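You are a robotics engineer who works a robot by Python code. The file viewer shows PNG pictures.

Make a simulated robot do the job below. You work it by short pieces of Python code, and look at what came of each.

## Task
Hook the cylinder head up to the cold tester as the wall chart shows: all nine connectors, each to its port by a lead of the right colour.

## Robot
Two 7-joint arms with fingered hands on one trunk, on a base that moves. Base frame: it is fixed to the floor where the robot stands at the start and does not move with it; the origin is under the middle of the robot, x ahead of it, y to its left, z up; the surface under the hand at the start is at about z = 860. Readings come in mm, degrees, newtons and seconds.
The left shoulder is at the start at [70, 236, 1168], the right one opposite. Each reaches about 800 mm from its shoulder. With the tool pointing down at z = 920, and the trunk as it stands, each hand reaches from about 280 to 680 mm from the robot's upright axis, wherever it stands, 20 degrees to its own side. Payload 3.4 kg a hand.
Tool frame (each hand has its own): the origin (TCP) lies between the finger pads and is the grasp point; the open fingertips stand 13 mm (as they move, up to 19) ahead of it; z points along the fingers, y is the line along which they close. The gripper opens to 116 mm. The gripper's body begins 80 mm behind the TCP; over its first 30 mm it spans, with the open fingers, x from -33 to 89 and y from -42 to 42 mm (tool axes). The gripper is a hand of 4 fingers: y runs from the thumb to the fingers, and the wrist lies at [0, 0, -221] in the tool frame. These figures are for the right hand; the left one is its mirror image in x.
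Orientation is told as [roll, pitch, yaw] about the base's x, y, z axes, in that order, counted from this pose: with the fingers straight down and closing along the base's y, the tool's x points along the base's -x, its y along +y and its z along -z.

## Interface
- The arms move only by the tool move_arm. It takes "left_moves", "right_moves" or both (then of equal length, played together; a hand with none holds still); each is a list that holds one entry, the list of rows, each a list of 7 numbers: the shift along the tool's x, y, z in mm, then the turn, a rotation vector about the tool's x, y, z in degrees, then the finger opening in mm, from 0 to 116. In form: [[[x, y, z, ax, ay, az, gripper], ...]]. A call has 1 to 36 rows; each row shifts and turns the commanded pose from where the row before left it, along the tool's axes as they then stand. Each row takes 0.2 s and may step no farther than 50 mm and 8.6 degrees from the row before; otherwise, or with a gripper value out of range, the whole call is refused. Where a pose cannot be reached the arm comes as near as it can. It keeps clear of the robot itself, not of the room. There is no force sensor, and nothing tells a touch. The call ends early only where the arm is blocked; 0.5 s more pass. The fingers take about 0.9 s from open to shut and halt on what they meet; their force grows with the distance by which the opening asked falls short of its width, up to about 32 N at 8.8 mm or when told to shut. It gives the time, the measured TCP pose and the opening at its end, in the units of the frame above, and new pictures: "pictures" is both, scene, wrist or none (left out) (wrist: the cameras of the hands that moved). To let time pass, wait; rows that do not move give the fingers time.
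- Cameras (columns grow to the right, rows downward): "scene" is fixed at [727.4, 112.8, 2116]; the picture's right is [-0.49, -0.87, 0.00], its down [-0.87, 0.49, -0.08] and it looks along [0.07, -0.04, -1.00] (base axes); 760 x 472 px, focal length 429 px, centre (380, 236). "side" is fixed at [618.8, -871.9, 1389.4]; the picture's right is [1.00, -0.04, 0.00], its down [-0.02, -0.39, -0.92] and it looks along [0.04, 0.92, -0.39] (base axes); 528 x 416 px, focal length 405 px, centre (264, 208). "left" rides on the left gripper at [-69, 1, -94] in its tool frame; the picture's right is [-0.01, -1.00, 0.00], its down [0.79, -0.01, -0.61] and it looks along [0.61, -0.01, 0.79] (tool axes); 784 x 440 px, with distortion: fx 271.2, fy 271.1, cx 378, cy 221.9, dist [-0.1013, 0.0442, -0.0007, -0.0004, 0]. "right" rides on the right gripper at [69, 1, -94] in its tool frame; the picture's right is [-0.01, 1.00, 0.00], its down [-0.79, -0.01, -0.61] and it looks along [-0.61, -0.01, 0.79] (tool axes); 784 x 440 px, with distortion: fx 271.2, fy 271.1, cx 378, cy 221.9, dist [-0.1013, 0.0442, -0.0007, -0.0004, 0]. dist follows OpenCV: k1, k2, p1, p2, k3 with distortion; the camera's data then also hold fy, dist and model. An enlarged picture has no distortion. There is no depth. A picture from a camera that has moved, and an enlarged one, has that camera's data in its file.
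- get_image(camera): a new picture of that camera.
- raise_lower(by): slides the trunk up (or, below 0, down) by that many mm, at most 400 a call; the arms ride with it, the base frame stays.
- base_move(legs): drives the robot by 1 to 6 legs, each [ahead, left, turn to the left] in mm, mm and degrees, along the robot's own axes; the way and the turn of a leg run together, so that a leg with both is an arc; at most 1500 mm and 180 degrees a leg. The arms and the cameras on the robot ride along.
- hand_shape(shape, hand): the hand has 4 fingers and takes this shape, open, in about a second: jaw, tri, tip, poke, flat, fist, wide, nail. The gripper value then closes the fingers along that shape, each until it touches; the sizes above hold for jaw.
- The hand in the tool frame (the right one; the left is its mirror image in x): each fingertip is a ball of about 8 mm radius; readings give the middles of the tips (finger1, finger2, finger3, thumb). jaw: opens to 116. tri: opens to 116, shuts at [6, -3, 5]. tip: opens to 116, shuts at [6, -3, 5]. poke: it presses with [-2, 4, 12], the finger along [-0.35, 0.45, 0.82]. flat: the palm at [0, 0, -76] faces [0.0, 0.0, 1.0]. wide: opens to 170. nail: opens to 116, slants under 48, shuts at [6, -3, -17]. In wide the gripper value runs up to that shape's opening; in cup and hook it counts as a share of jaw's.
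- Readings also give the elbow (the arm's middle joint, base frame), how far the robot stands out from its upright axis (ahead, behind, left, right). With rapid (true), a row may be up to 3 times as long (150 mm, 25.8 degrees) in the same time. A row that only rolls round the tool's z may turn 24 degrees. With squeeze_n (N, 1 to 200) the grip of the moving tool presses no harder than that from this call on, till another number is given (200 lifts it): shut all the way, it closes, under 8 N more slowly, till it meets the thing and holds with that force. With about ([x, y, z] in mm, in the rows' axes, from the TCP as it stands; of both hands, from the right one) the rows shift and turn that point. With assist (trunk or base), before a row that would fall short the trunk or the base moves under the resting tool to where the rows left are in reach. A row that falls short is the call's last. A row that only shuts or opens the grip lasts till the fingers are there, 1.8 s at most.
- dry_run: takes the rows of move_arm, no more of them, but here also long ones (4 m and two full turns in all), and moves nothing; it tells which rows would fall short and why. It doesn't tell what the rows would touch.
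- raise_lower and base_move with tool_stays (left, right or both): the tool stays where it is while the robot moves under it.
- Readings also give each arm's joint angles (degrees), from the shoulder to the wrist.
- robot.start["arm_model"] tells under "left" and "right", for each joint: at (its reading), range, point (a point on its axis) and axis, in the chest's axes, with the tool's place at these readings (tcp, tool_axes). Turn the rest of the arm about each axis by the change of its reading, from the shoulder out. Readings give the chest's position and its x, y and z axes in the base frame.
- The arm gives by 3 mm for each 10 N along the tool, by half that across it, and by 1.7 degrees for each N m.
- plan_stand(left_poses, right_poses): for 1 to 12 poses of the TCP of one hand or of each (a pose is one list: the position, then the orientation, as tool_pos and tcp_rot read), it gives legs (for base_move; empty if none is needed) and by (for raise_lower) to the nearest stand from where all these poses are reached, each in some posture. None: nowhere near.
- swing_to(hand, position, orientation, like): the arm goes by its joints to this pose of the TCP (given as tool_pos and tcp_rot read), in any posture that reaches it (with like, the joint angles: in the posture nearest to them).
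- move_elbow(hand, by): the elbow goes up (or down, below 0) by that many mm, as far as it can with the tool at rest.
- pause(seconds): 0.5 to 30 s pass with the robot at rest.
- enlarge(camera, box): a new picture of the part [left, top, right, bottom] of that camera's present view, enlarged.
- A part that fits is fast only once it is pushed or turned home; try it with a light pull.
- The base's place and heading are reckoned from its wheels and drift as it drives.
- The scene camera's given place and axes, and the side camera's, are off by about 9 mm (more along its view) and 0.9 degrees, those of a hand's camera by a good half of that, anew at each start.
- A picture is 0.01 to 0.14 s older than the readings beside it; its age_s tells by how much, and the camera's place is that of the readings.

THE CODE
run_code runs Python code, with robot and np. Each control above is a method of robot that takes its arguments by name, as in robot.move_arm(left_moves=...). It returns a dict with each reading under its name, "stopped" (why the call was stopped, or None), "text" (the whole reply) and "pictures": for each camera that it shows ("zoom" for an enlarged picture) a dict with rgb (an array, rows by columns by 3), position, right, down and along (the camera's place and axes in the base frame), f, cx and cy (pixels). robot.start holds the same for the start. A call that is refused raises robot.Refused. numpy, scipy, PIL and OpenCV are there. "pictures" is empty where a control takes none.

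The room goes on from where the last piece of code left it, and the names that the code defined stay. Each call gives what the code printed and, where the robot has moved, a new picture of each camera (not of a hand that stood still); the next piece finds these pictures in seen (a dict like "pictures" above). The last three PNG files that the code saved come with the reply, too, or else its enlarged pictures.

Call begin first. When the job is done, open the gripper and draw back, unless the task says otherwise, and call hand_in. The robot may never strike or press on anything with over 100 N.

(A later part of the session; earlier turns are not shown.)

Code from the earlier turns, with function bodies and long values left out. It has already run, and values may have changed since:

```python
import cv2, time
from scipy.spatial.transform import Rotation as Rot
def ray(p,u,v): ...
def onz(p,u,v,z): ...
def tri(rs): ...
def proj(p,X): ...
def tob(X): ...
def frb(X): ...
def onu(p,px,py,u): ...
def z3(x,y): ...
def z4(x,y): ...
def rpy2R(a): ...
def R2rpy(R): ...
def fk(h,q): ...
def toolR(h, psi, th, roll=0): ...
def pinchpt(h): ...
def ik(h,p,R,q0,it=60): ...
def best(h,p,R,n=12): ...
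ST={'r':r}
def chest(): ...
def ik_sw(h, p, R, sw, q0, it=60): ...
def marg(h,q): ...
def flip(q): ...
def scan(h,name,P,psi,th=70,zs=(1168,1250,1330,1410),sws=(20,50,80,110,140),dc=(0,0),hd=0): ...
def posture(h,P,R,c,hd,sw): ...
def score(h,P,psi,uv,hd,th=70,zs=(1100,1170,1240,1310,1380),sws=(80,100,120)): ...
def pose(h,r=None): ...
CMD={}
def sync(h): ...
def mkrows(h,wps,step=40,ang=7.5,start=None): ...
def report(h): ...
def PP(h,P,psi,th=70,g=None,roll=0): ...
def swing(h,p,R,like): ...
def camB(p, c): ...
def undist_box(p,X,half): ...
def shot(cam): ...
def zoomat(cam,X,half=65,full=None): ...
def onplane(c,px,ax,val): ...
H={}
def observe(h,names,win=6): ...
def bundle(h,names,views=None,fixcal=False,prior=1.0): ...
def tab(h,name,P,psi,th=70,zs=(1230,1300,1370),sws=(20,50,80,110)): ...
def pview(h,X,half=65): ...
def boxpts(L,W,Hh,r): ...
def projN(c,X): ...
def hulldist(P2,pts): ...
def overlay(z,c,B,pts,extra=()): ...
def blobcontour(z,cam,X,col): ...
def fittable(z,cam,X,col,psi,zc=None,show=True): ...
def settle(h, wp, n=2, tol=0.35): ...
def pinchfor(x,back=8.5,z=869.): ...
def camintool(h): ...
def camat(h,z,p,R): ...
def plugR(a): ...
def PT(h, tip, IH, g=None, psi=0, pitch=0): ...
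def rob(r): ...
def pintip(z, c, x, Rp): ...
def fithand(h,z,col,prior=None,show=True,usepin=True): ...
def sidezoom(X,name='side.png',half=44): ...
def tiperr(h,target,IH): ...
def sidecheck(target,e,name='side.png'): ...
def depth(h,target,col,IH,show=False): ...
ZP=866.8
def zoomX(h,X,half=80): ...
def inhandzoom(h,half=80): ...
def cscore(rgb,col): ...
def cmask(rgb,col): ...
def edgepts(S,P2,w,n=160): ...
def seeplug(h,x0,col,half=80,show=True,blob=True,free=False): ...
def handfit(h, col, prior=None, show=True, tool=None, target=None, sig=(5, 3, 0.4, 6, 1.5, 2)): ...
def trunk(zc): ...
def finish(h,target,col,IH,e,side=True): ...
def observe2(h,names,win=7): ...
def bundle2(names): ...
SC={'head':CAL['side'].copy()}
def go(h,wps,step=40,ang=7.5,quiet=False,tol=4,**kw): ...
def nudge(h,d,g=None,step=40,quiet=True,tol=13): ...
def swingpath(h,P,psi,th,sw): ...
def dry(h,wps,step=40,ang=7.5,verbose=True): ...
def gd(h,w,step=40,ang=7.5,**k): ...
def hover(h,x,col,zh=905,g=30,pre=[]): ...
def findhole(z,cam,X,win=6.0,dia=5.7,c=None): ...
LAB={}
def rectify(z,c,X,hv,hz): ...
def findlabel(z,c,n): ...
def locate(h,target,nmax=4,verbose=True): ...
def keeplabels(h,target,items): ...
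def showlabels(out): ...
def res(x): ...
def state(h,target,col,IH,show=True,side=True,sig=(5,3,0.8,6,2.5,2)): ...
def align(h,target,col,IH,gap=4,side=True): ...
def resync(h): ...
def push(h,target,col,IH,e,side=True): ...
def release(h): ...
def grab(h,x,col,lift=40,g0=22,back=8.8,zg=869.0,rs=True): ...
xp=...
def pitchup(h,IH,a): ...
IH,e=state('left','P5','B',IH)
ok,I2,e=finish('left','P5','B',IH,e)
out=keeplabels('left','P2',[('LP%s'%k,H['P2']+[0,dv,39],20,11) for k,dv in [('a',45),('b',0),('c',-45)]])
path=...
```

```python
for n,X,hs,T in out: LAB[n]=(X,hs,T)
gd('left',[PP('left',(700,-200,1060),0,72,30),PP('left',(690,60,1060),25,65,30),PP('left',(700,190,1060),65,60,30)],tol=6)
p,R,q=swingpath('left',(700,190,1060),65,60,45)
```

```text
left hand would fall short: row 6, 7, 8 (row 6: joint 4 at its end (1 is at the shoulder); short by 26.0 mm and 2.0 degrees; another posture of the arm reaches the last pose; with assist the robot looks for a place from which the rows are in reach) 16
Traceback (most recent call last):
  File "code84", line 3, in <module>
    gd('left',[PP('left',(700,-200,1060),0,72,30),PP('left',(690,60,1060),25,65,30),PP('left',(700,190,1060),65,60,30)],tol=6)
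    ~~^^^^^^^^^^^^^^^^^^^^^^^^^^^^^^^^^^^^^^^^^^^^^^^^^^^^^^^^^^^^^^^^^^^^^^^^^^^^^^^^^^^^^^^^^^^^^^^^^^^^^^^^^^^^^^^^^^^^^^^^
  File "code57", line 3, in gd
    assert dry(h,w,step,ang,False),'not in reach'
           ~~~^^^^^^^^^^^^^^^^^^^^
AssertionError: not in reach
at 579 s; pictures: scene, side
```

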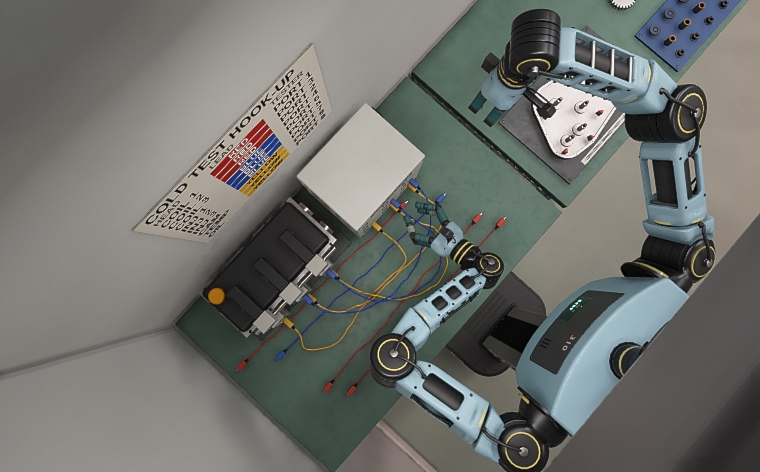

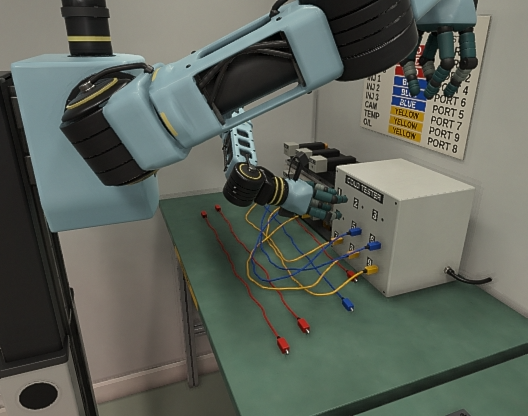

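```python
gd('left',[PP('left',(745,-200,1040),0,72,30),PP('left',(745,60,1045),10,70,30),PP('left',(715,210,1050),55,62,30)],tol=6)
r=robot.move_elbow(hand='left',by=-100);ST['r']=r;report('left')
p,R,q=swingpath('left',(715,210,1050),55,62,45)
```

```text
left pinch [ 712.4  212.5 1050.4] err [-2.7  2.5  0.4] rot [ 0.  -0.1  0.1] w 29.8 q [  95.   87. -118.  121.   15.  -82. -162.] elb [ 351.  199. 1281.] zc 1291.6 
left pinch [ 712.7  212.9 1049.6] err [-2.3  2.9 -0.4] rot [ 0.1 -0.2  0.4] w 29.8 q [  -2.   81.  -16.  121.   10.  -84. -171.] elb [ 338.  198. 1238.] zc 1287.1 
[  -1.7   81.1  -16.1  120.7   10.2  -83.9 -171.2] -> [ -5.9  41.5   7.2 120.  -11.3 -83.9 152.3]
[ 713.7  217.3 1071.1] [ 338.2  197.1 1236.3] [ 601.5   56.6 1174.1] [0.51, 0.73, -0.46]
[ 722.4  207.7 1072.2] [ 337.4  192.1 1214.4] [ 604.6   50.9 1175. ] [0.53, 0.71, -0.46]
[ 728.9  201.  1074. ] [ 336.   185.4 1193. ] [ 607.1   46.9 1176.1] [0.55, 0.7, -0.46]
[ 733.1  197.1 1075.8] [ 334.3  176.9 1172.3] [ 608.8   44.5 1177.2] [0.56, 0.69, -0.46]
[ 734.9  196.  1077.1] [ 332.2  166.9 1152.3] [ 609.8   43.7 1177.9] [0.57, 0.69, -0.46]
[ 734.4  197.4 1077.6] [ 329.6  155.3 1133.3] [ 610.    44.3 1178.1] [0.56, 0.69, -0.45]
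[ 731.3  201.1 1076.6] [ 326.8  142.1 1115.3] [ 609.4   46.3 1177.6] [0.55, 0.7, -0.46]
[ 725.8  206.7 1073.9] [ 323.6  127.6 1098.4] [ 607.9   49.5 1175.9] [0.53, 0.71, -0.46]
[ 717.6  213.7 1069.1] [ 320.2  111.8 1082.9] [ 605.4   53.6 1173.1] [0.51, 0.72, -0.47]
at 585 s; pictures: scene, left, side
```

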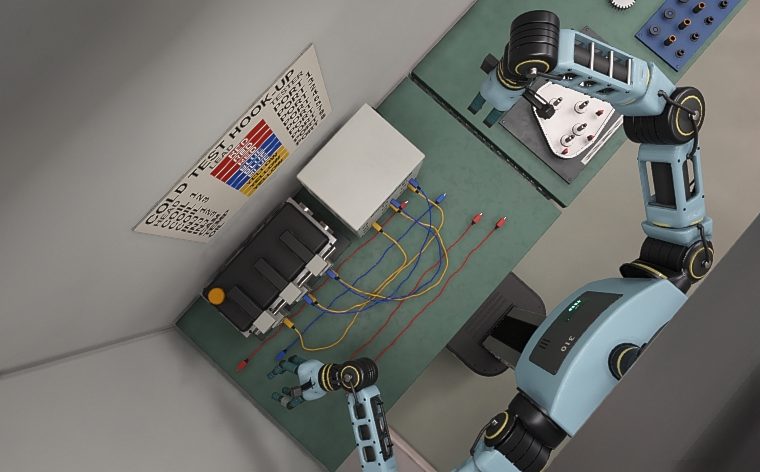

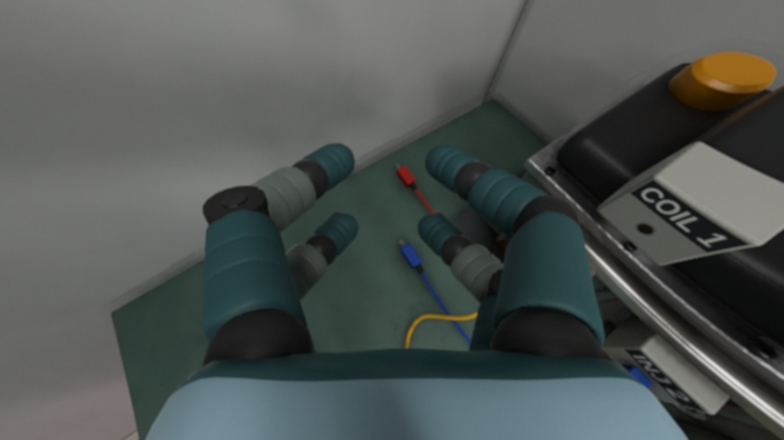

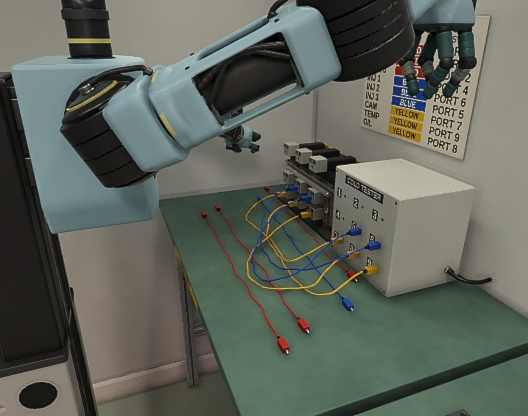

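```python
c=camat('left',seen['left'],*pose('left'))
for n,px,zz_ in [('wall/table',(495,98),860),('wall/table',(395,155),860),('wall/table',(112,313),860),('R1',(406,176),867),('B1',(411,255),867),('cover corner',(525,162),1012)]: print(n,onplane(c,px,2,zz_))
swing('left',p,R,q)
trunk(1270)
xp=np.array([767,228,ZP,90.])
gd('left',[PP('left',(740,250,980),80,30,30),PP('left',(765,228,915),90,10,30)],tol=5);resync('left')
xp=seeplug('left',xp,'B')
```

```text
wall/table [1048.9  368.6  860. ]
wall/table [837.7 364.4 860. ]
wall/table [433.  368.3 860. ]
R1 [825.9 322.9 867. ]
B1 [764.2 229.7 867. ]
cover corner [ 841.6  212.5 1012. ]
left pinch [ 713.6  210.7 1051.1] err [-1.4  0.7  1.1] rot [-0.1  0.2  0.1] w 29.8 q [ -7.  48.   5. 120.  -8. -85. 159.] elb [ 314.  132. 1107.] zc 1287.9 
left pinch [ 716.   209.7 1032.7] err [ 1.  -0.3  0.6] rot [-0.1  0.2  0.1] w 29.8 q [ -7.  48.   5. 120.  -8. -85. 159.] elb [ 318.  136. 1091.] zc 1272.3 
right pinch [ 789.8 -513.4 1295.4] err [ 0.2  0.5 -0.3] rot [-0.1 -0.1 -0.1] w 13.9 q [117.  30. -87.  64. -75. 115. 127.] elb [ 535. -658. 1388.] zc 1272.3 
left pinch [765.  228.5 915.2] err [0.1 0.5 0.1] rot [-0.3  0.1 -0.3] w 29.8 q [ 43.  30.  10.  51.   5. -95. 152.] elb [ 494.   67. 1119.] zc 1272.5 
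resync [-0.   0.6 -0.2] [0.7 0.8 0.4] [-0.2  0.1 -0.3]
plug [763.06, 228.47, 866.75, 86.79, 0.0, -0.28] inliers 149
at 597 s; pictures: scene, right, left, side, ov.png
```

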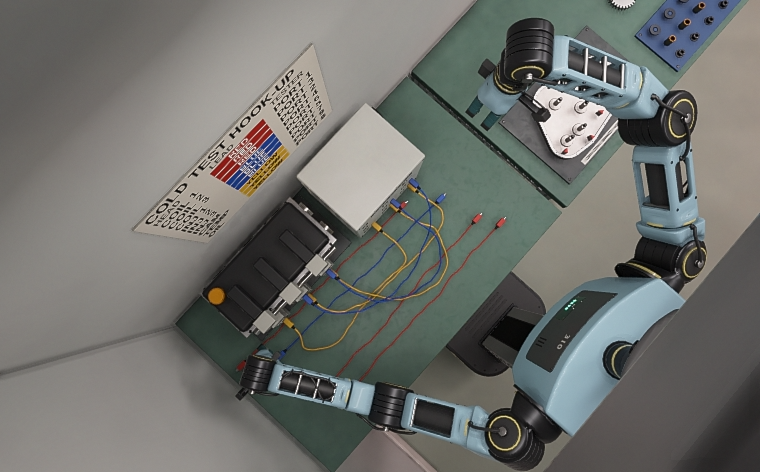

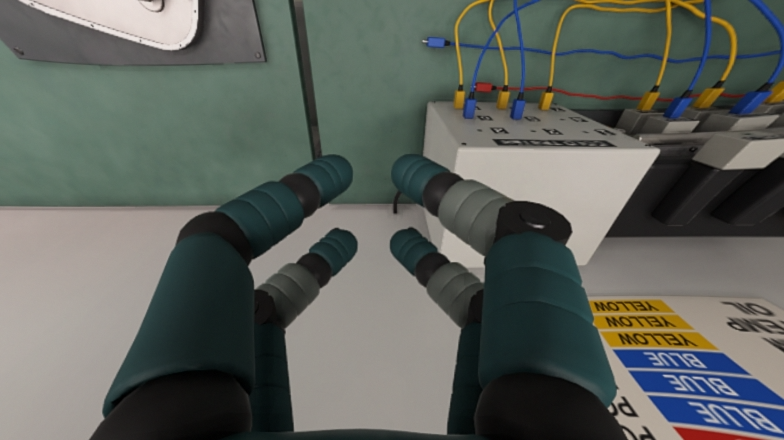

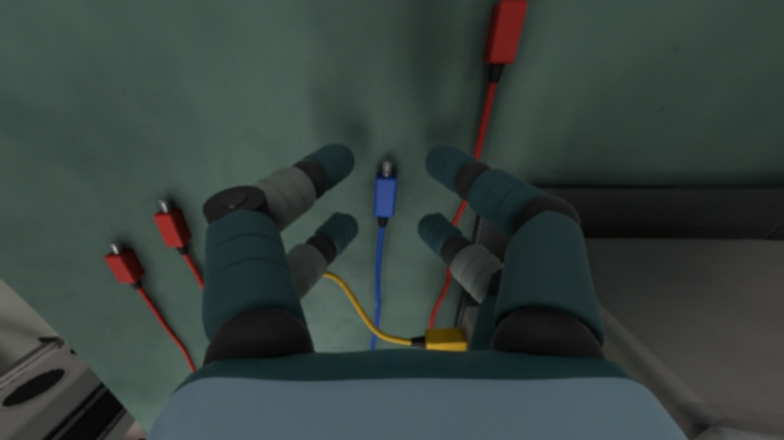

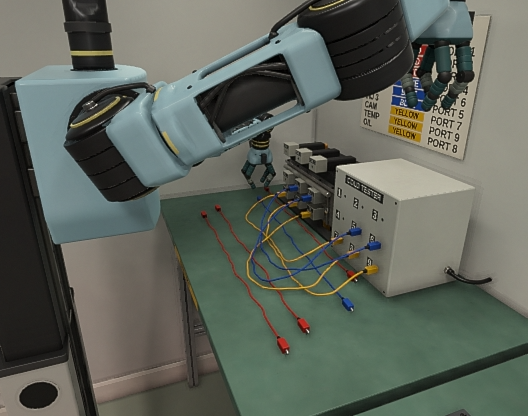

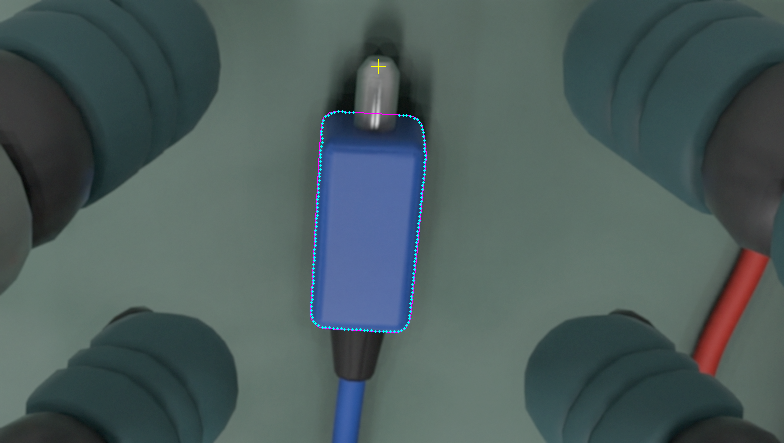

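```python
gd('left',[PP('left',pinchfor(xp,1,895),xp[3],10,26)],step=10,quiet=True)
gd('left',[PP('left',pinchfor(xp,1,876),xp[3],10,26)],step=6,quiet=True)
xp=seeplug('left',xp,'B',blob=False,show=False)
gd('left',[PP('left',pinchfor(xp,1,870.3),xp[3],10,26)],step=3)
go('left',[(*CMD['left'],0)],squeeze_n=12);print(ST['r']['left_fingertips'])
nudge('left',[0,5,25],step=8,tol=4)
gd('left',[PP('left',(755,285,1000),88,30),PP('left',(750,295,1120),82,48)],step=25,ang=6)
```

```text
plug [763.36, 227.84, 866.72, 86.2, 0.04, 0.05] inliers 149
left pinch [764.7 227.7 871.9] err [1.3 0.9 1.7] rot [ 0.1 -0.   0.3] w 24.8 q [ 42.  29.  10.  45.   5. -87. 150.] elb [ 492.   63. 1112.] zc 1272.4 
left pinch [764.2 227.7 871.6] err [0.9 0.8 1.4] rot [ 0.1 -0.   0.3] w 1.5 q [ 42.  29.  10.  45.   5. -87. 150.] elb [ 492.   63. 1112.] zc 1272.4 
[[-19.4, 7.4, 4.3], [19.2, 12.7, 4.0], [18.3, -12.0, 4.2], [-19.2, -4.0, 4.8]]
left pinch [ 750.1  294.6 1119.6] err [ 0.1 -0.5 -0.4] rot [0.2 0.2 0.2] w 1.7 q [  40.   42.   -2.   85.   -9. -105.  147.] elb [ 464.  108. 1131.] zc 1272.4
at 606 s; pictures: scene, left, side, 1698_zoom.png
```

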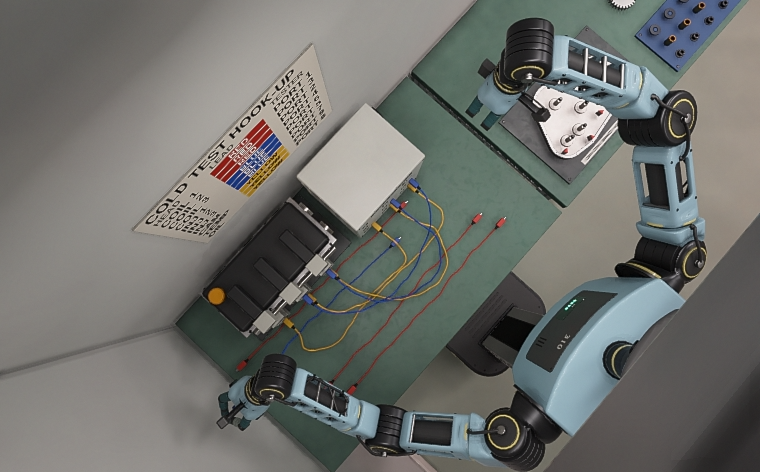

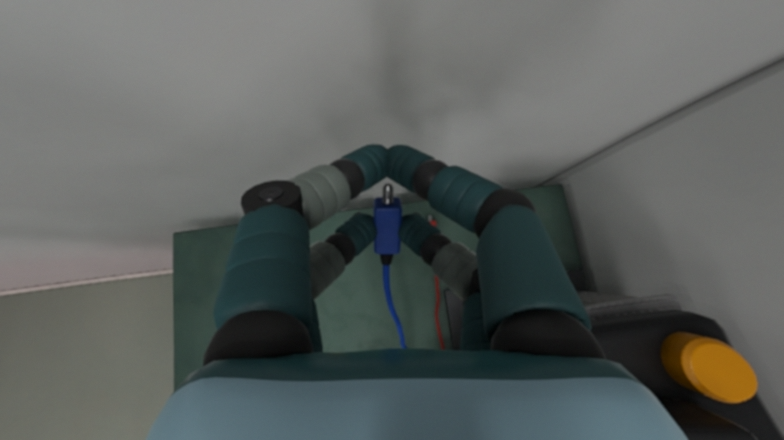

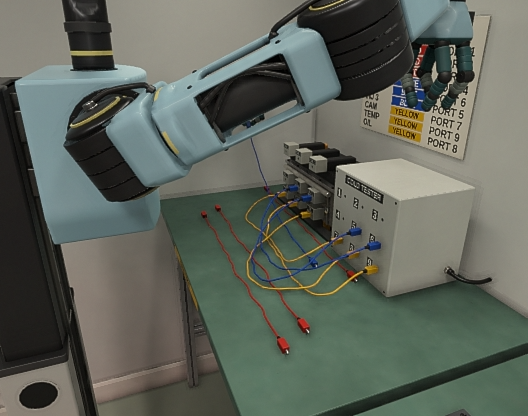

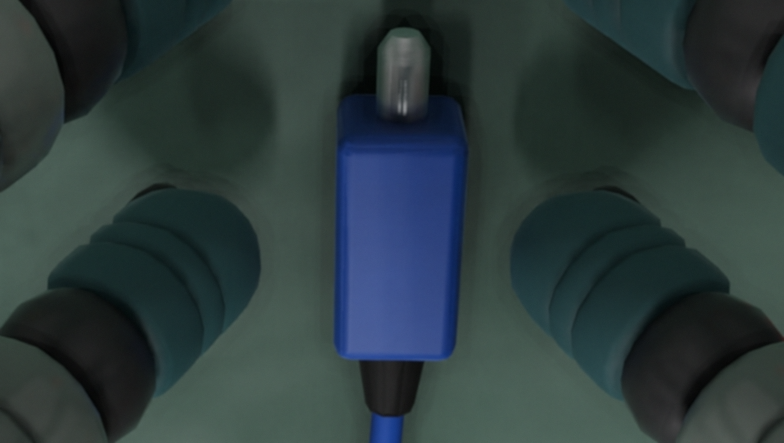

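```python
gd('left',[PP('left',(752,300,1260),75,66),PP('left',(752,300,1380),68,78)],step=25,ang=6)
robot.enlarge(camera='scene',box=[240,200,460,400])
```

```text
left pinch [ 752.9  298.6 1380. ] err [ 0.9 -1.3 -0. ] rot [-0.2 -0.   0.1] w 1.7 q [ 61.  52. -13.  95. -13. -99. 128.] elb [ 478.  139. 1213.] zc 1272.8
at 609 s; pictures: scene, left, side, 1708_zoom.png
```

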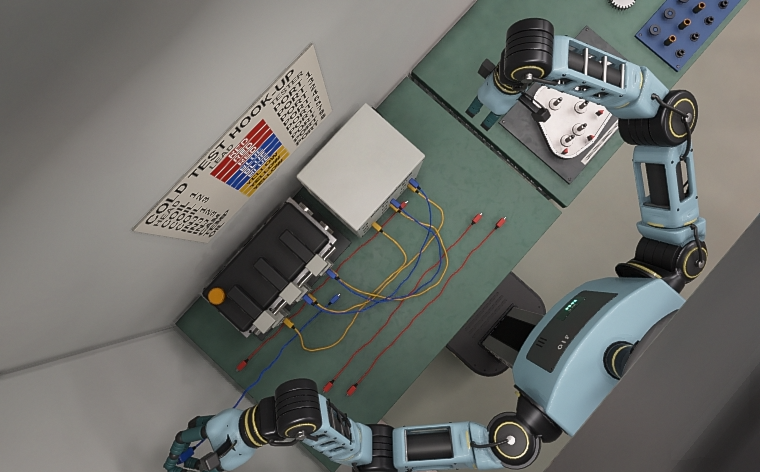

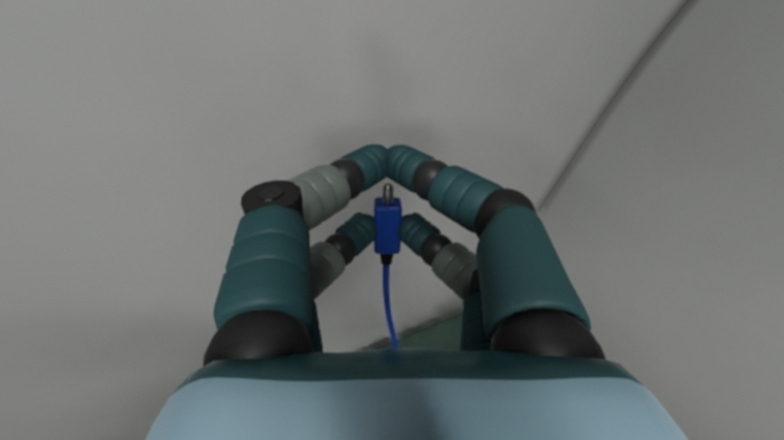

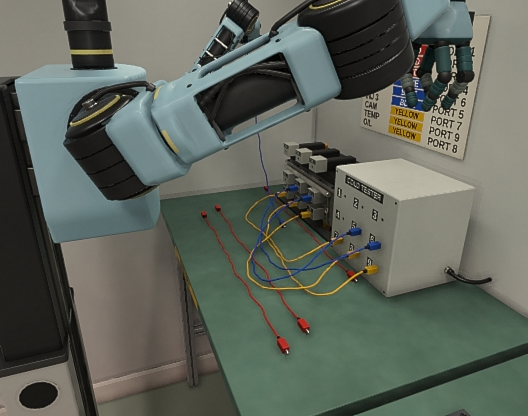

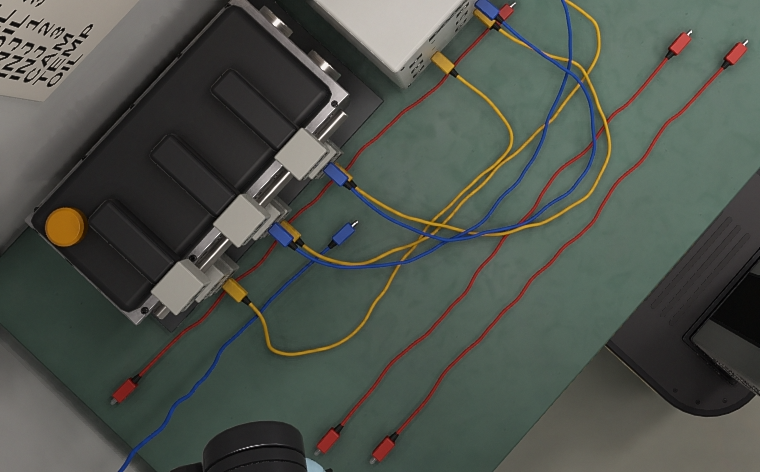

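```python
gd('left',[PP('left',(752,312,1470),62,85)],step=12,ang=4)
robot.enlarge(camera='side',box=[220,130,340,225])
gd('left',[PP('left',(750,312,1535),58,85)],step=10,ang=4)
robot.enlarge(camera='side',box=[220,130,340,225])
```

```text
left pinch [ 751.9  311.7 1470.2] err [-0.1 -0.2  0.2] rot [-0.2  0.1 -0. ] w 1.7 q [ 73.  51. -13.  90. -11. -90. 118.] elb [ 488.  136. 1249.] zc 1272.7 
left pinch [ 751.4  311.2 1533.4] err [ 1.5 -0.7 -1.6] rot [-0.3  0.1  0.5] w 1.7 q [ 89.  47. -17.  81.  -9. -88. 110.] elb [ 504.  124. 1296.] zc 1273.8
at 614 s; pictures: scene, left, side, 1712_zoom.png, 1715_zoom.png
```

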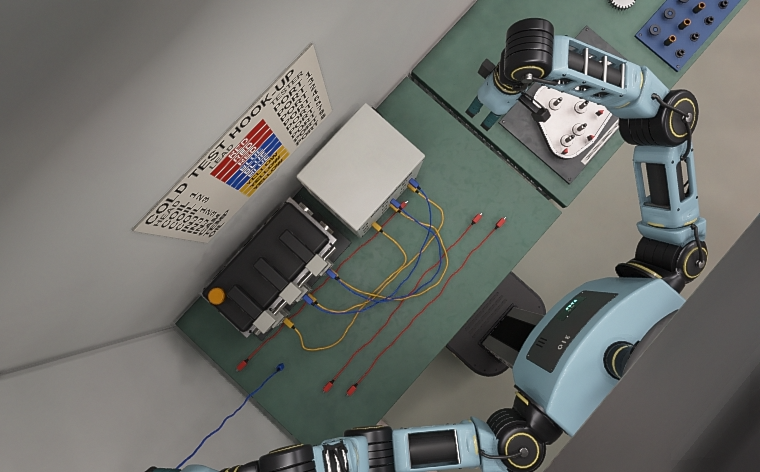

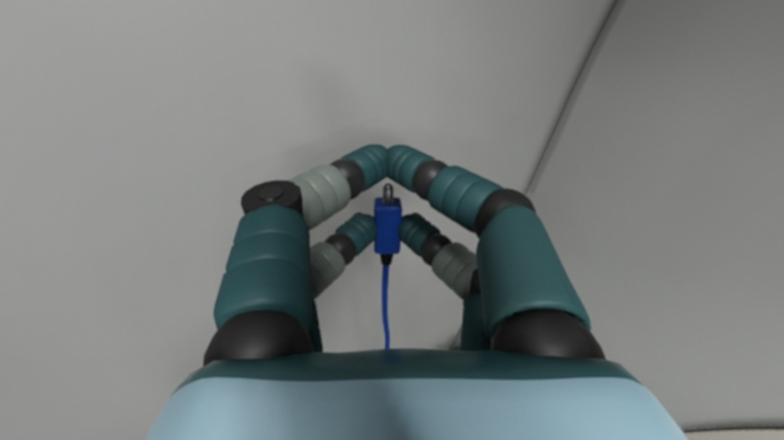

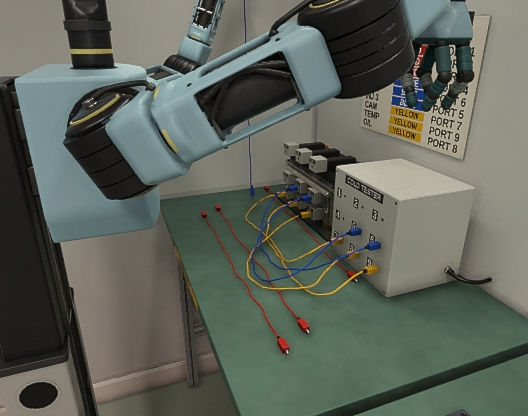

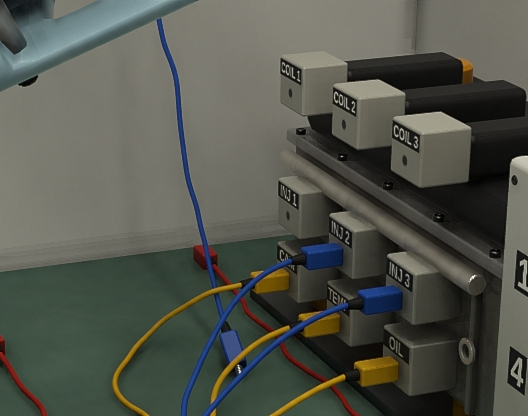

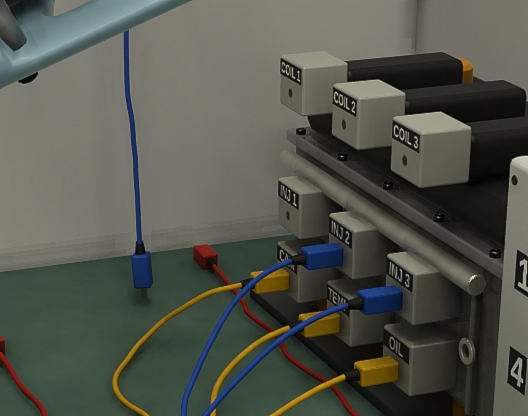

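```python
gd('left',[PP('left',(660,318,1542),42,85)],step=15,ang=4)
w=[PP('left',(655,305,1515),35,85),PP('left',(650,245,1440),5,80),PP('left',(645,130,1325),-38,78),PP('left',(620,-10,1185),-68,62)]
w2=[PP('left',(575,-150,1035),-75,35),PP('left',(520,-285,900),-100,12)]
print(dry('left',w,30,7),dry('left',w+w2,45,8.4))
```

```text
left pinch [ 660.2  318.1 1540.7] err [ 0.2  0.1 -1.3] rot [-0.  -0.1  0.1] w 1.7 q [ 81.  60.   2.  96.  18. -94.  96.] elb [ 451.  162. 1280.] zc 1271.5 
every row is in reach 21
every row is in reach 26
True True
at 619 s; pictures: scene, left, side
```

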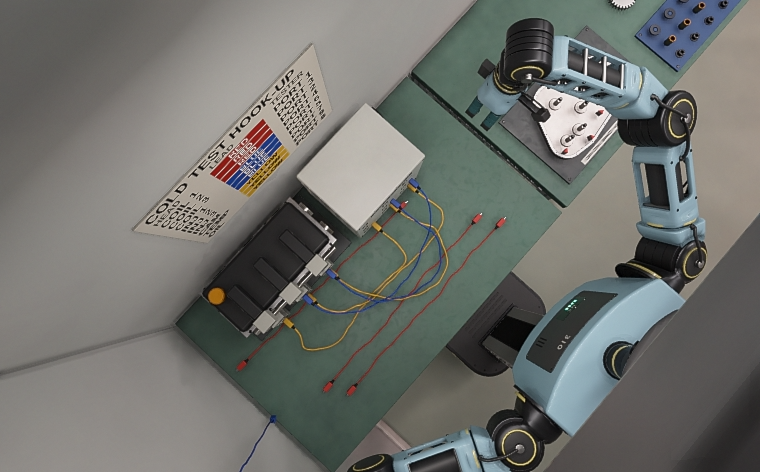

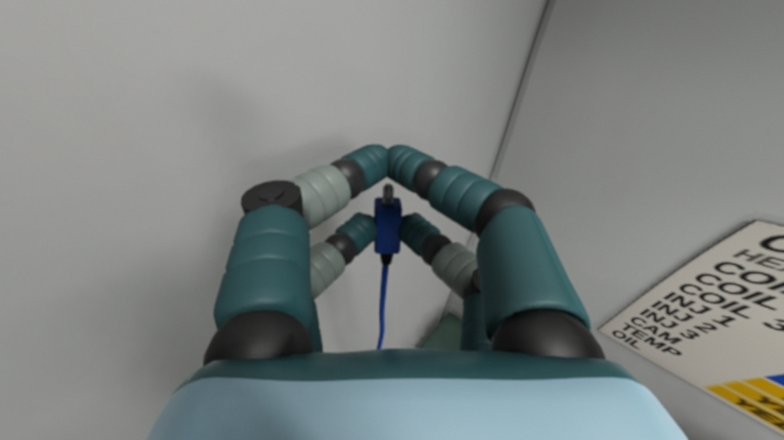

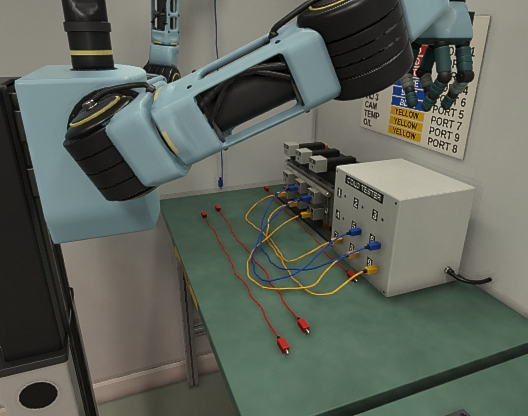

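```python
ST['r']=robot.pause(seconds=20)
for i in range(3):
    z=robot.enlarge(camera='side',box=[190,150,290,229])['pictures']['zoom'];m=cv2.morphologyEx(cmask(z['rgb'],'B').astype(np.uint8),cv2.MORPH_OPEN,np.ones((11,11),np.uint8));m[:,260:]=0;m[:90]=0
    ys,xs=np.nonzero(m);print(onplane(camB(z,SC['head']),(xs.mean(),ys.mean()),1,305) if len(xs) else None);robot.pause(seconds=0.5)
gd('left',w[:2],step=15,ang=4)
```

```text
[653.  305.  899.2]
[653.  305.  899.2]
[653.  305.  899.2]
left pinch [ 650.9  246.3 1439.1] err [ 0.9  1.3 -0.9] rot [-0.  -0.1 -0.1] w 1.7 q [  57.   50.   40.  107.   52. -107.   79.] elb [ 454.  148. 1203.] zc 1272.6
at 647 s; pictures: scene, left, side, 1723_zoom.png, 1725_zoom.png, 1727_zoom.png
```

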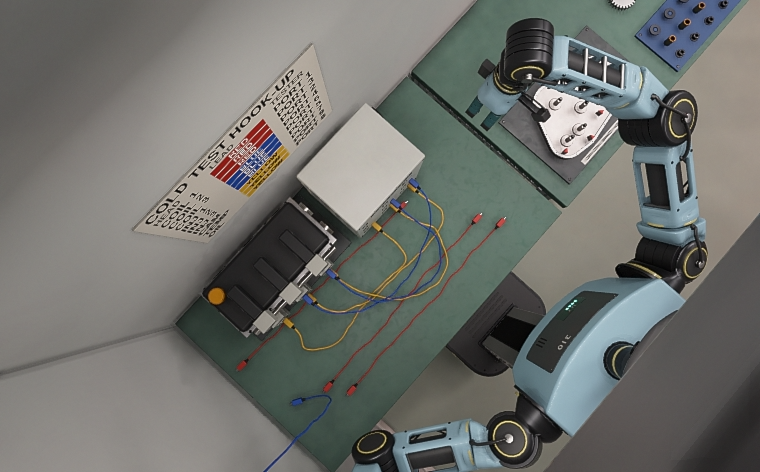

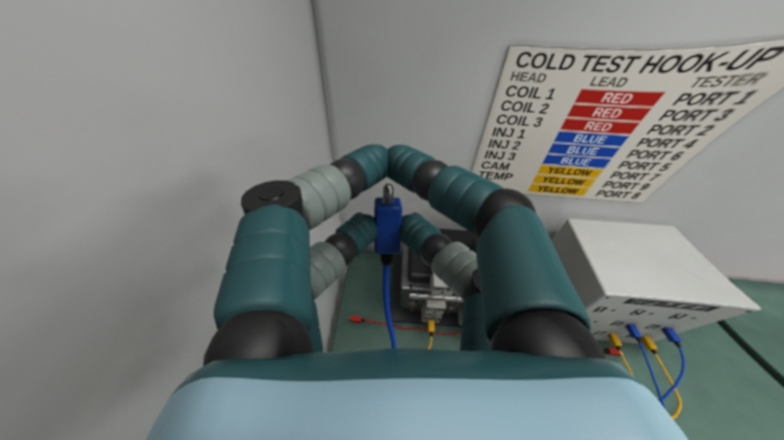

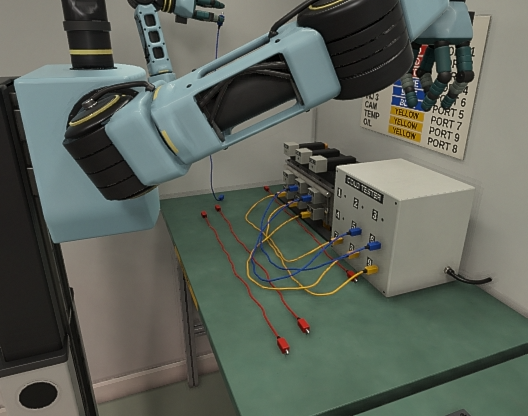

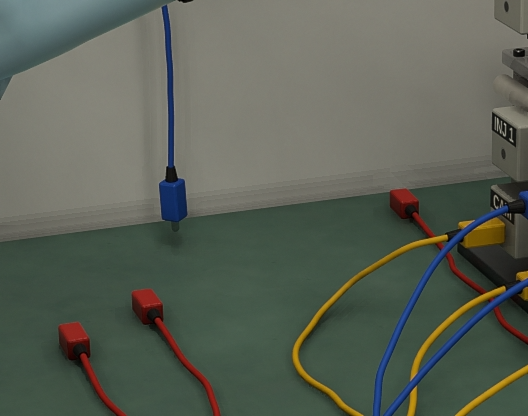

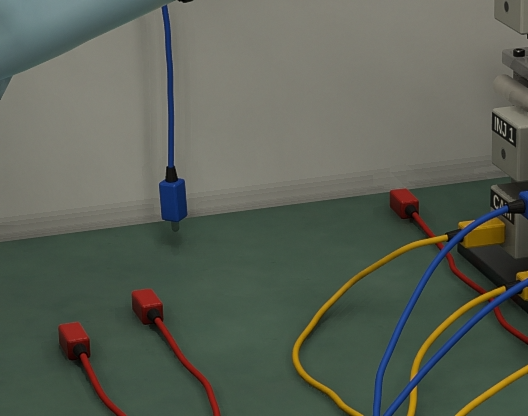

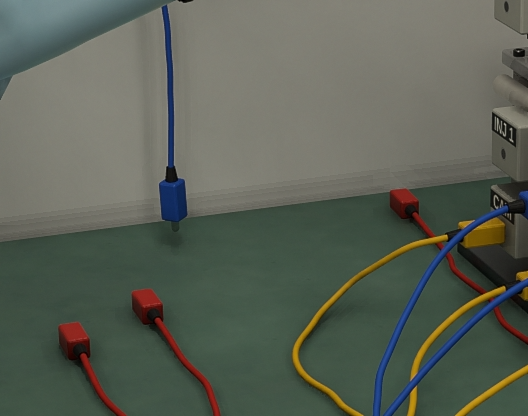

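```python
gd('left',w[2:],step=22,ang=6)
gd('left',w2,step=22,ang=6)
```

```text
left pinch [ 620.1   -9.2 1184.3] err [ 0.1  0.8 -0.7] rot [ 0.1  0.1 -0.2] w 1.7 q [  0.  45.  40. 121. 112. -99.  51.] elb [ 332.  131. 1091.] zc 1271.7 
left pinch [ 518.7 -285.5  900.4] err [-1.3 -0.4  0.5] rot [-0.1 -0.2 -0.1] w 1.7 q [  22.   24.  -61.  126.   38. -101.   64.] elb [ 421.   16. 1031.] zc 1271.2
at 657 s; pictures: scene, left, side
```

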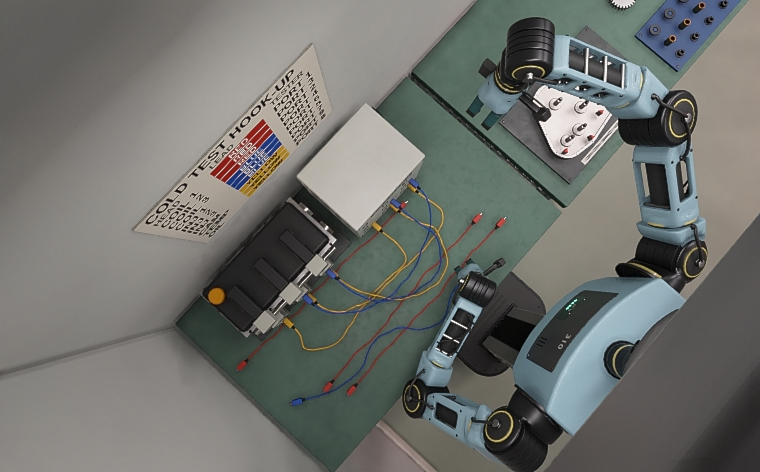

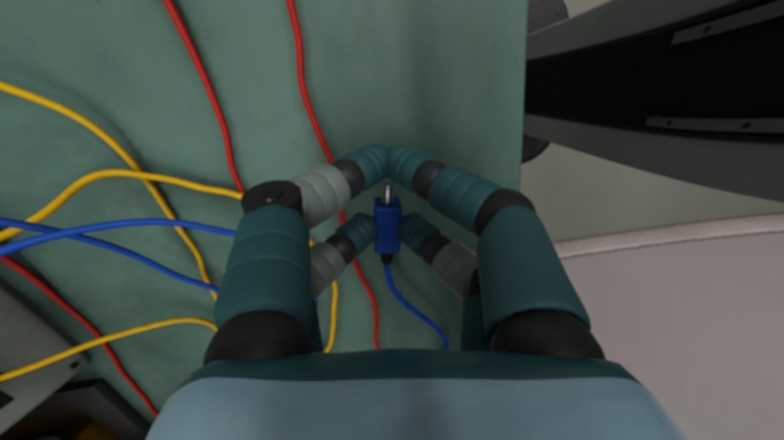

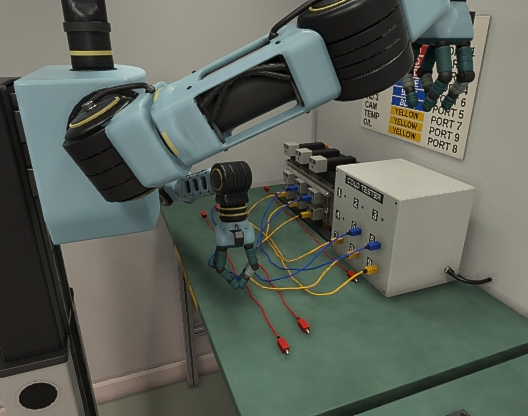

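```python
gd('left',[PP('left',(498,-305,885),-88,10)],step=12,ang=5)
gd('left',[PP('left',(498,-307,872.3),-88,10)],step=4)
go('left',[(*CMD['left'],28)],squeeze_n=200)
nudge('left',[0,0,60],step=12,tol=4)
xb1r=seeplug('left',[498,-308,ZP,-88,0,0],'B')
w=[PP('left',(620,-250,1010),-45,30),PP('left',(730,-80,1040),0,58),PP('left',(745,60,1050),10,68),PP('left',(715,210,1050),55,62,30)]
print(dry('left',w))
```

```text
left pinch [ 499.  -305.5  884.4] err [ 0.9 -0.5 -0.6] rot [ 0.1  0.1 -0.3] w 1.7 q [  18.   19.  -65.  124.   29. -102.   77.] elb [ 405.   -6. 1019.] zc 1271.2 
left pinch [ 497.4 -306.8  872.1] err [-0.7  0.1 -0.2] rot [ 0.1  0.1 -0.3] w 1.7 q [  18.   20.  -66.  122.   28. -100.   77.] elb [ 403.   -3. 1022.] zc 1271.2 
left pinch [ 497.4 -306.7  872.1] err [-0.7  0.2 -0.2] rot [ 0.1  0.1 -0.3] w 28.8 q [  18.   20.  -66.  122.   28. -100.   77.] elb [ 404.   -4. 1024.] zc 1271.2 
plug [499.95, -308.12, 866.82, -85.41, 0.05, 0.05] inliers 149
every row is in reach 26
True
at 662 s; pictures: scene, left, side, ov.png
```

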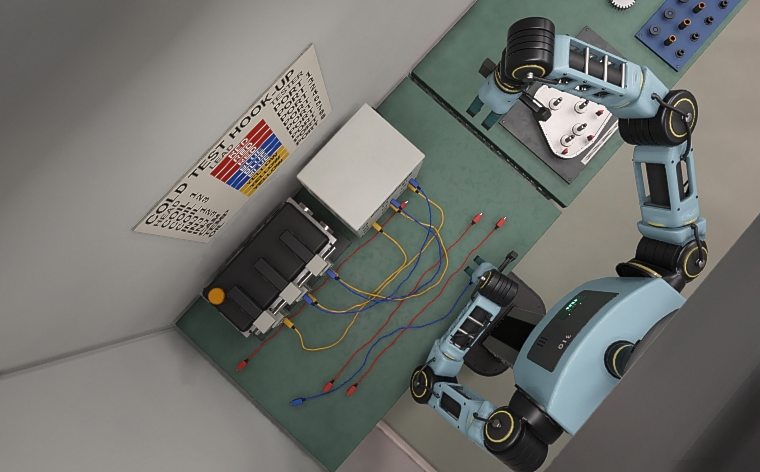

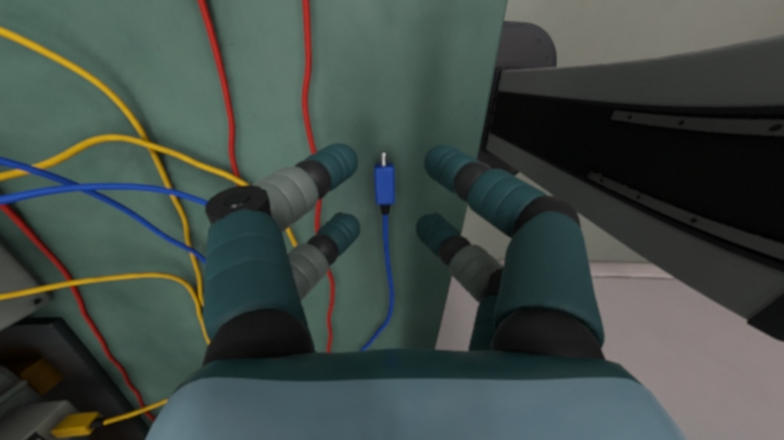

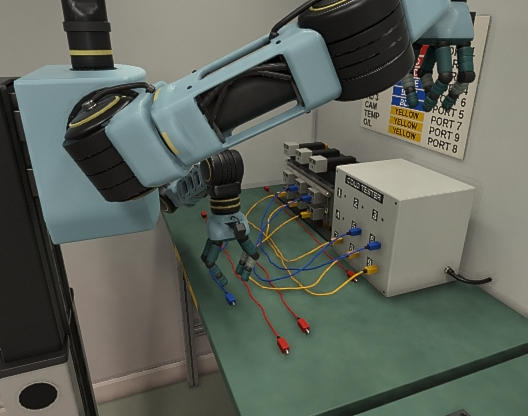

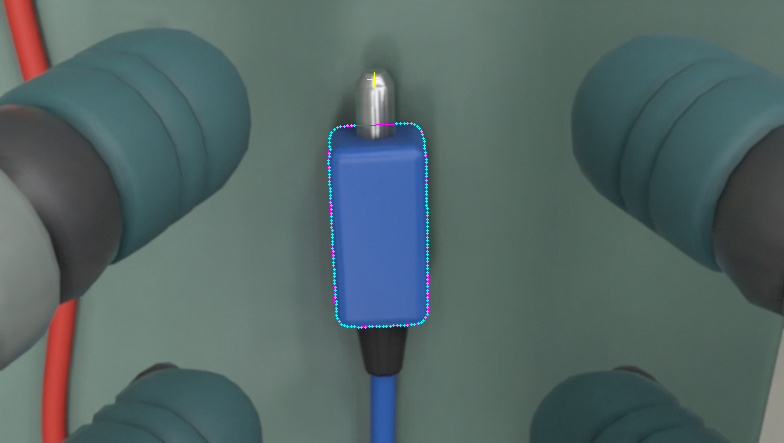

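```python
gd('left',w)
r=robot.move_elbow(hand='left',by=100);ST['r']=r;report('left')
p,R,q=swingpath('left',(715,210,1050),55,62,105)
cs_=camB(seen['scene'],np.zeros(6));print(onplane(cs_,(296,402),2,867),onplane(cs_,(329,386),2,867))
```

```text
left pinch [ 716.6  209.6 1048.1] err [ 1.6 -0.4 -1.9] rot [-0.   0.2 -0.2] w 31.1 q [ -3.  34.  11. 122. -14. -84. 144.] elb [ 324.   86. 1046.] zc 1272.2 
left pinch [ 716.6  209.3 1048.8] err [ 1.7 -0.7 -1.2] rot [ 0.1  0.2 -0.1] w 31.1 q [ -8.  62.   1. 122.   1. -87. 169.] elb [ 321.  167. 1140.] zc 1272.1 
[ -7.5  61.8   1.  121.5   1.1 -87.2 168.8] -> [ 135.6   82.1 -157.5  121.    20.1  -81.4 -159.9]
[ 715.2  214.4 1069.6] [ 322.6  170.2 1140.8] [ 602.6   54.3 1173.1] [0.51, 0.72, -0.47]
[ 756.1  152.5 1075.4] [ 360.5  171.4 1152.5] [ 619.3   12.6 1178.9] [0.62, 0.63, -0.47]
[ 779.5  109.6 1083.9] [ 389.3  173.4 1173.9] [ 627.5  -16.5 1183.9] [0.69, 0.57, -0.45]
[ 789.7   90.  1090.6] [ 407.1  176.4 1200.8] [ 630.5  -30.5 1186.2] [0.72, 0.54, -0.43]
[ 790.4   93.5 1094.5] [ 413.5  180.3 1229. ] [ 630.6  -29.3 1186.3] [0.72, 0.55, -0.41]
[ 782.8  115.6 1095.7] [ 409.6  184.9 1254.4] [ 628.6  -15.6 1185.3] [0.7, 0.59, -0.4]
[ 767.2  148.9 1093.3] [ 397.8  189.8 1274. ] [ 623.8    6.4 1183.5] [0.65, 0.64, -0.41]
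[ 744.5  184.4 1085.1] [ 381.1  194.5 1285.6] [ 615.8   31.2 1179.9] [0.58, 0.69, -0.43]
[ 717.6  213.7 1069.1] [ 363.4  198.4 1288.6] [ 605.5   53.6 1173.1] [0.51, 0.72, -0.47]
[654.5 309.  867. ] [614.5 213.9 867. ]
at 670 s; pictures: scene, left, side
```

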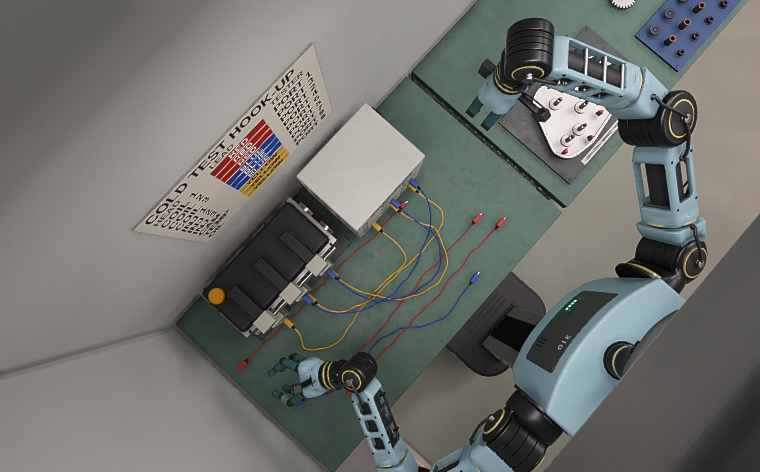

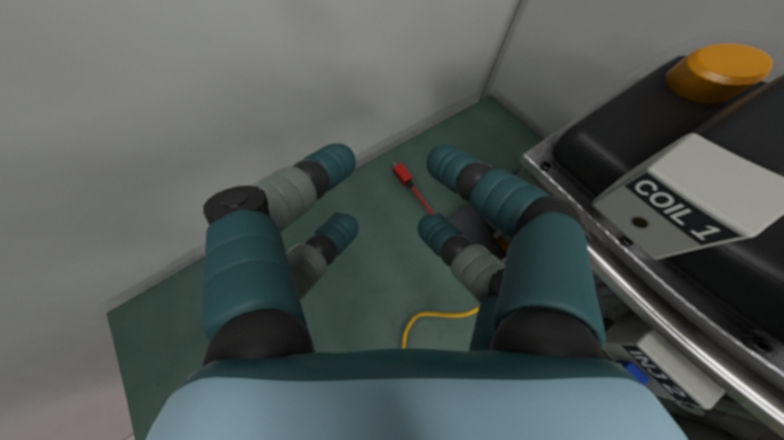

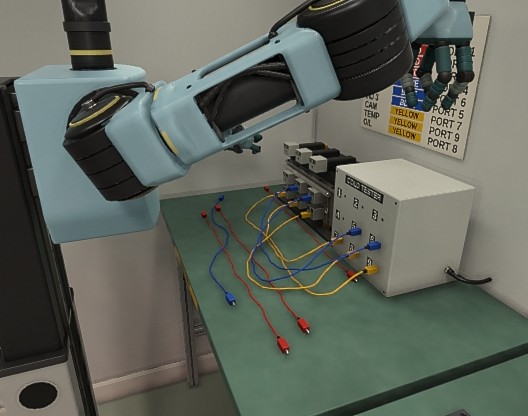

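```python
gd('left',[PP('left',(660,255,975),75,68,30)])
for sw in (55,65): p,R,q=swingpath('left',(660,255,975),75,68,sw)
```

```text
left pinch [660.6 253.3 972.6] err [ 0.7 -1.7 -2.4] rot [-0.1  0.  -0.2] w 31.1 q [-10.  40.   2. 111. -28. -89. 172.] elb [ 304.  106. 1057.] zc 1272.4 
[-10.1  39.6   2.  110.8 -28.  -89.3 172.1] -> [ -8.9  46.   -2.8 110.  -23.4 -92.4 177.2]
[658.4 257.9 995. ] [ 302.4  103.8 1060.7] [ 603.6   60.1 1078.1] [0.25, 0.89, -0.38]
[659.1 257.6 994.9] [ 303.4  106.5 1062.9] [ 604.2   59.8 1078.1] [0.25, 0.89, -0.38]
[659.6 257.3 994.9] [ 304.3  109.1 1065.1] [ 604.8   59.6 1078.1] [0.25, 0.89, -0.38]
[660.  257.2 994.8] [ 305.2  111.7 1067.4] [ 605.4   59.4 1078. ] [0.25, 0.89, -0.38]
[660.3 257.1 994.7] [ 306.2  114.3 1069.7] [ 605.9   59.3 1078. ] [0.25, 0.89, -0.38]
[660.6 257.  994.7] [ 307.1  116.9 1072. ] [ 606.3   59.2 1077.9] [0.24, 0.89, -0.38]
[660.7 257.1 994.6] [ 308.   119.4 1074.4] [ 606.8   59.1 1077.8] [0.24, 0.89, -0.38]
[660.7 257.2 994.5] [ 308.9  121.9 1076.8] [ 607.1   59.1 1077.7] [0.24, 0.89, -0.38]
[660.6 257.4 994.5] [ 309.7  124.3 1079.3] [ 607.5   59.1 1077.5] [0.24, 0.9, -0.37]
[-10.1  39.6   2.  110.8 -28.  -89.3 172.1] -> [  -7.5   54.5   -9.   110.   -16.7  -95.1 -175.5]
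[658.4 257.9 995. ] [ 302.4  103.8 1060.7] [ 603.6   60.1 1078.1] [0.25, 0.89, -0.38]
[660.6 256.5 995.1] [ 304.5  110.  1065.9] [ 604.8   59.1 1078.5] [0.25, 0.89, -0.38]
[662.1 255.5 995.1] [ 306.6  116.  1071.3] [ 605.8   58.4 1078.8] [0.25, 0.89, -0.38]
[663.1 254.9 995.1] [ 308.6  121.9 1076.9] [ 606.6   57.9 1078.9] [0.26, 0.89, -0.38]
[663.7 254.6 995.1] [ 310.5  127.6 1082.7] [ 607.2   57.6 1078.8] [0.26, 0.89, -0.38]
[663.7 254.7 995. ] [ 312.4  133.2 1088.6] [ 607.5   57.5 1078.6] [0.25, 0.89, -0.38]
[663.2 255.2 994.8] [ 314.2  138.5 1094.8] [ 607.7   57.8 1078.4] [0.25, 0.89, -0.38]
[662.2 256.1 994.6] [ 316.   143.7 1101.1] [ 607.7   58.3 1078. ] [0.25, 0.89, -0.38]
[660.6 257.4 994.5] [ 317.7  148.7 1107.6] [ 607.5   59.1 1077.5] [0.24, 0.9, -0.37]
at 671 s; pictures: scene, left, side
```

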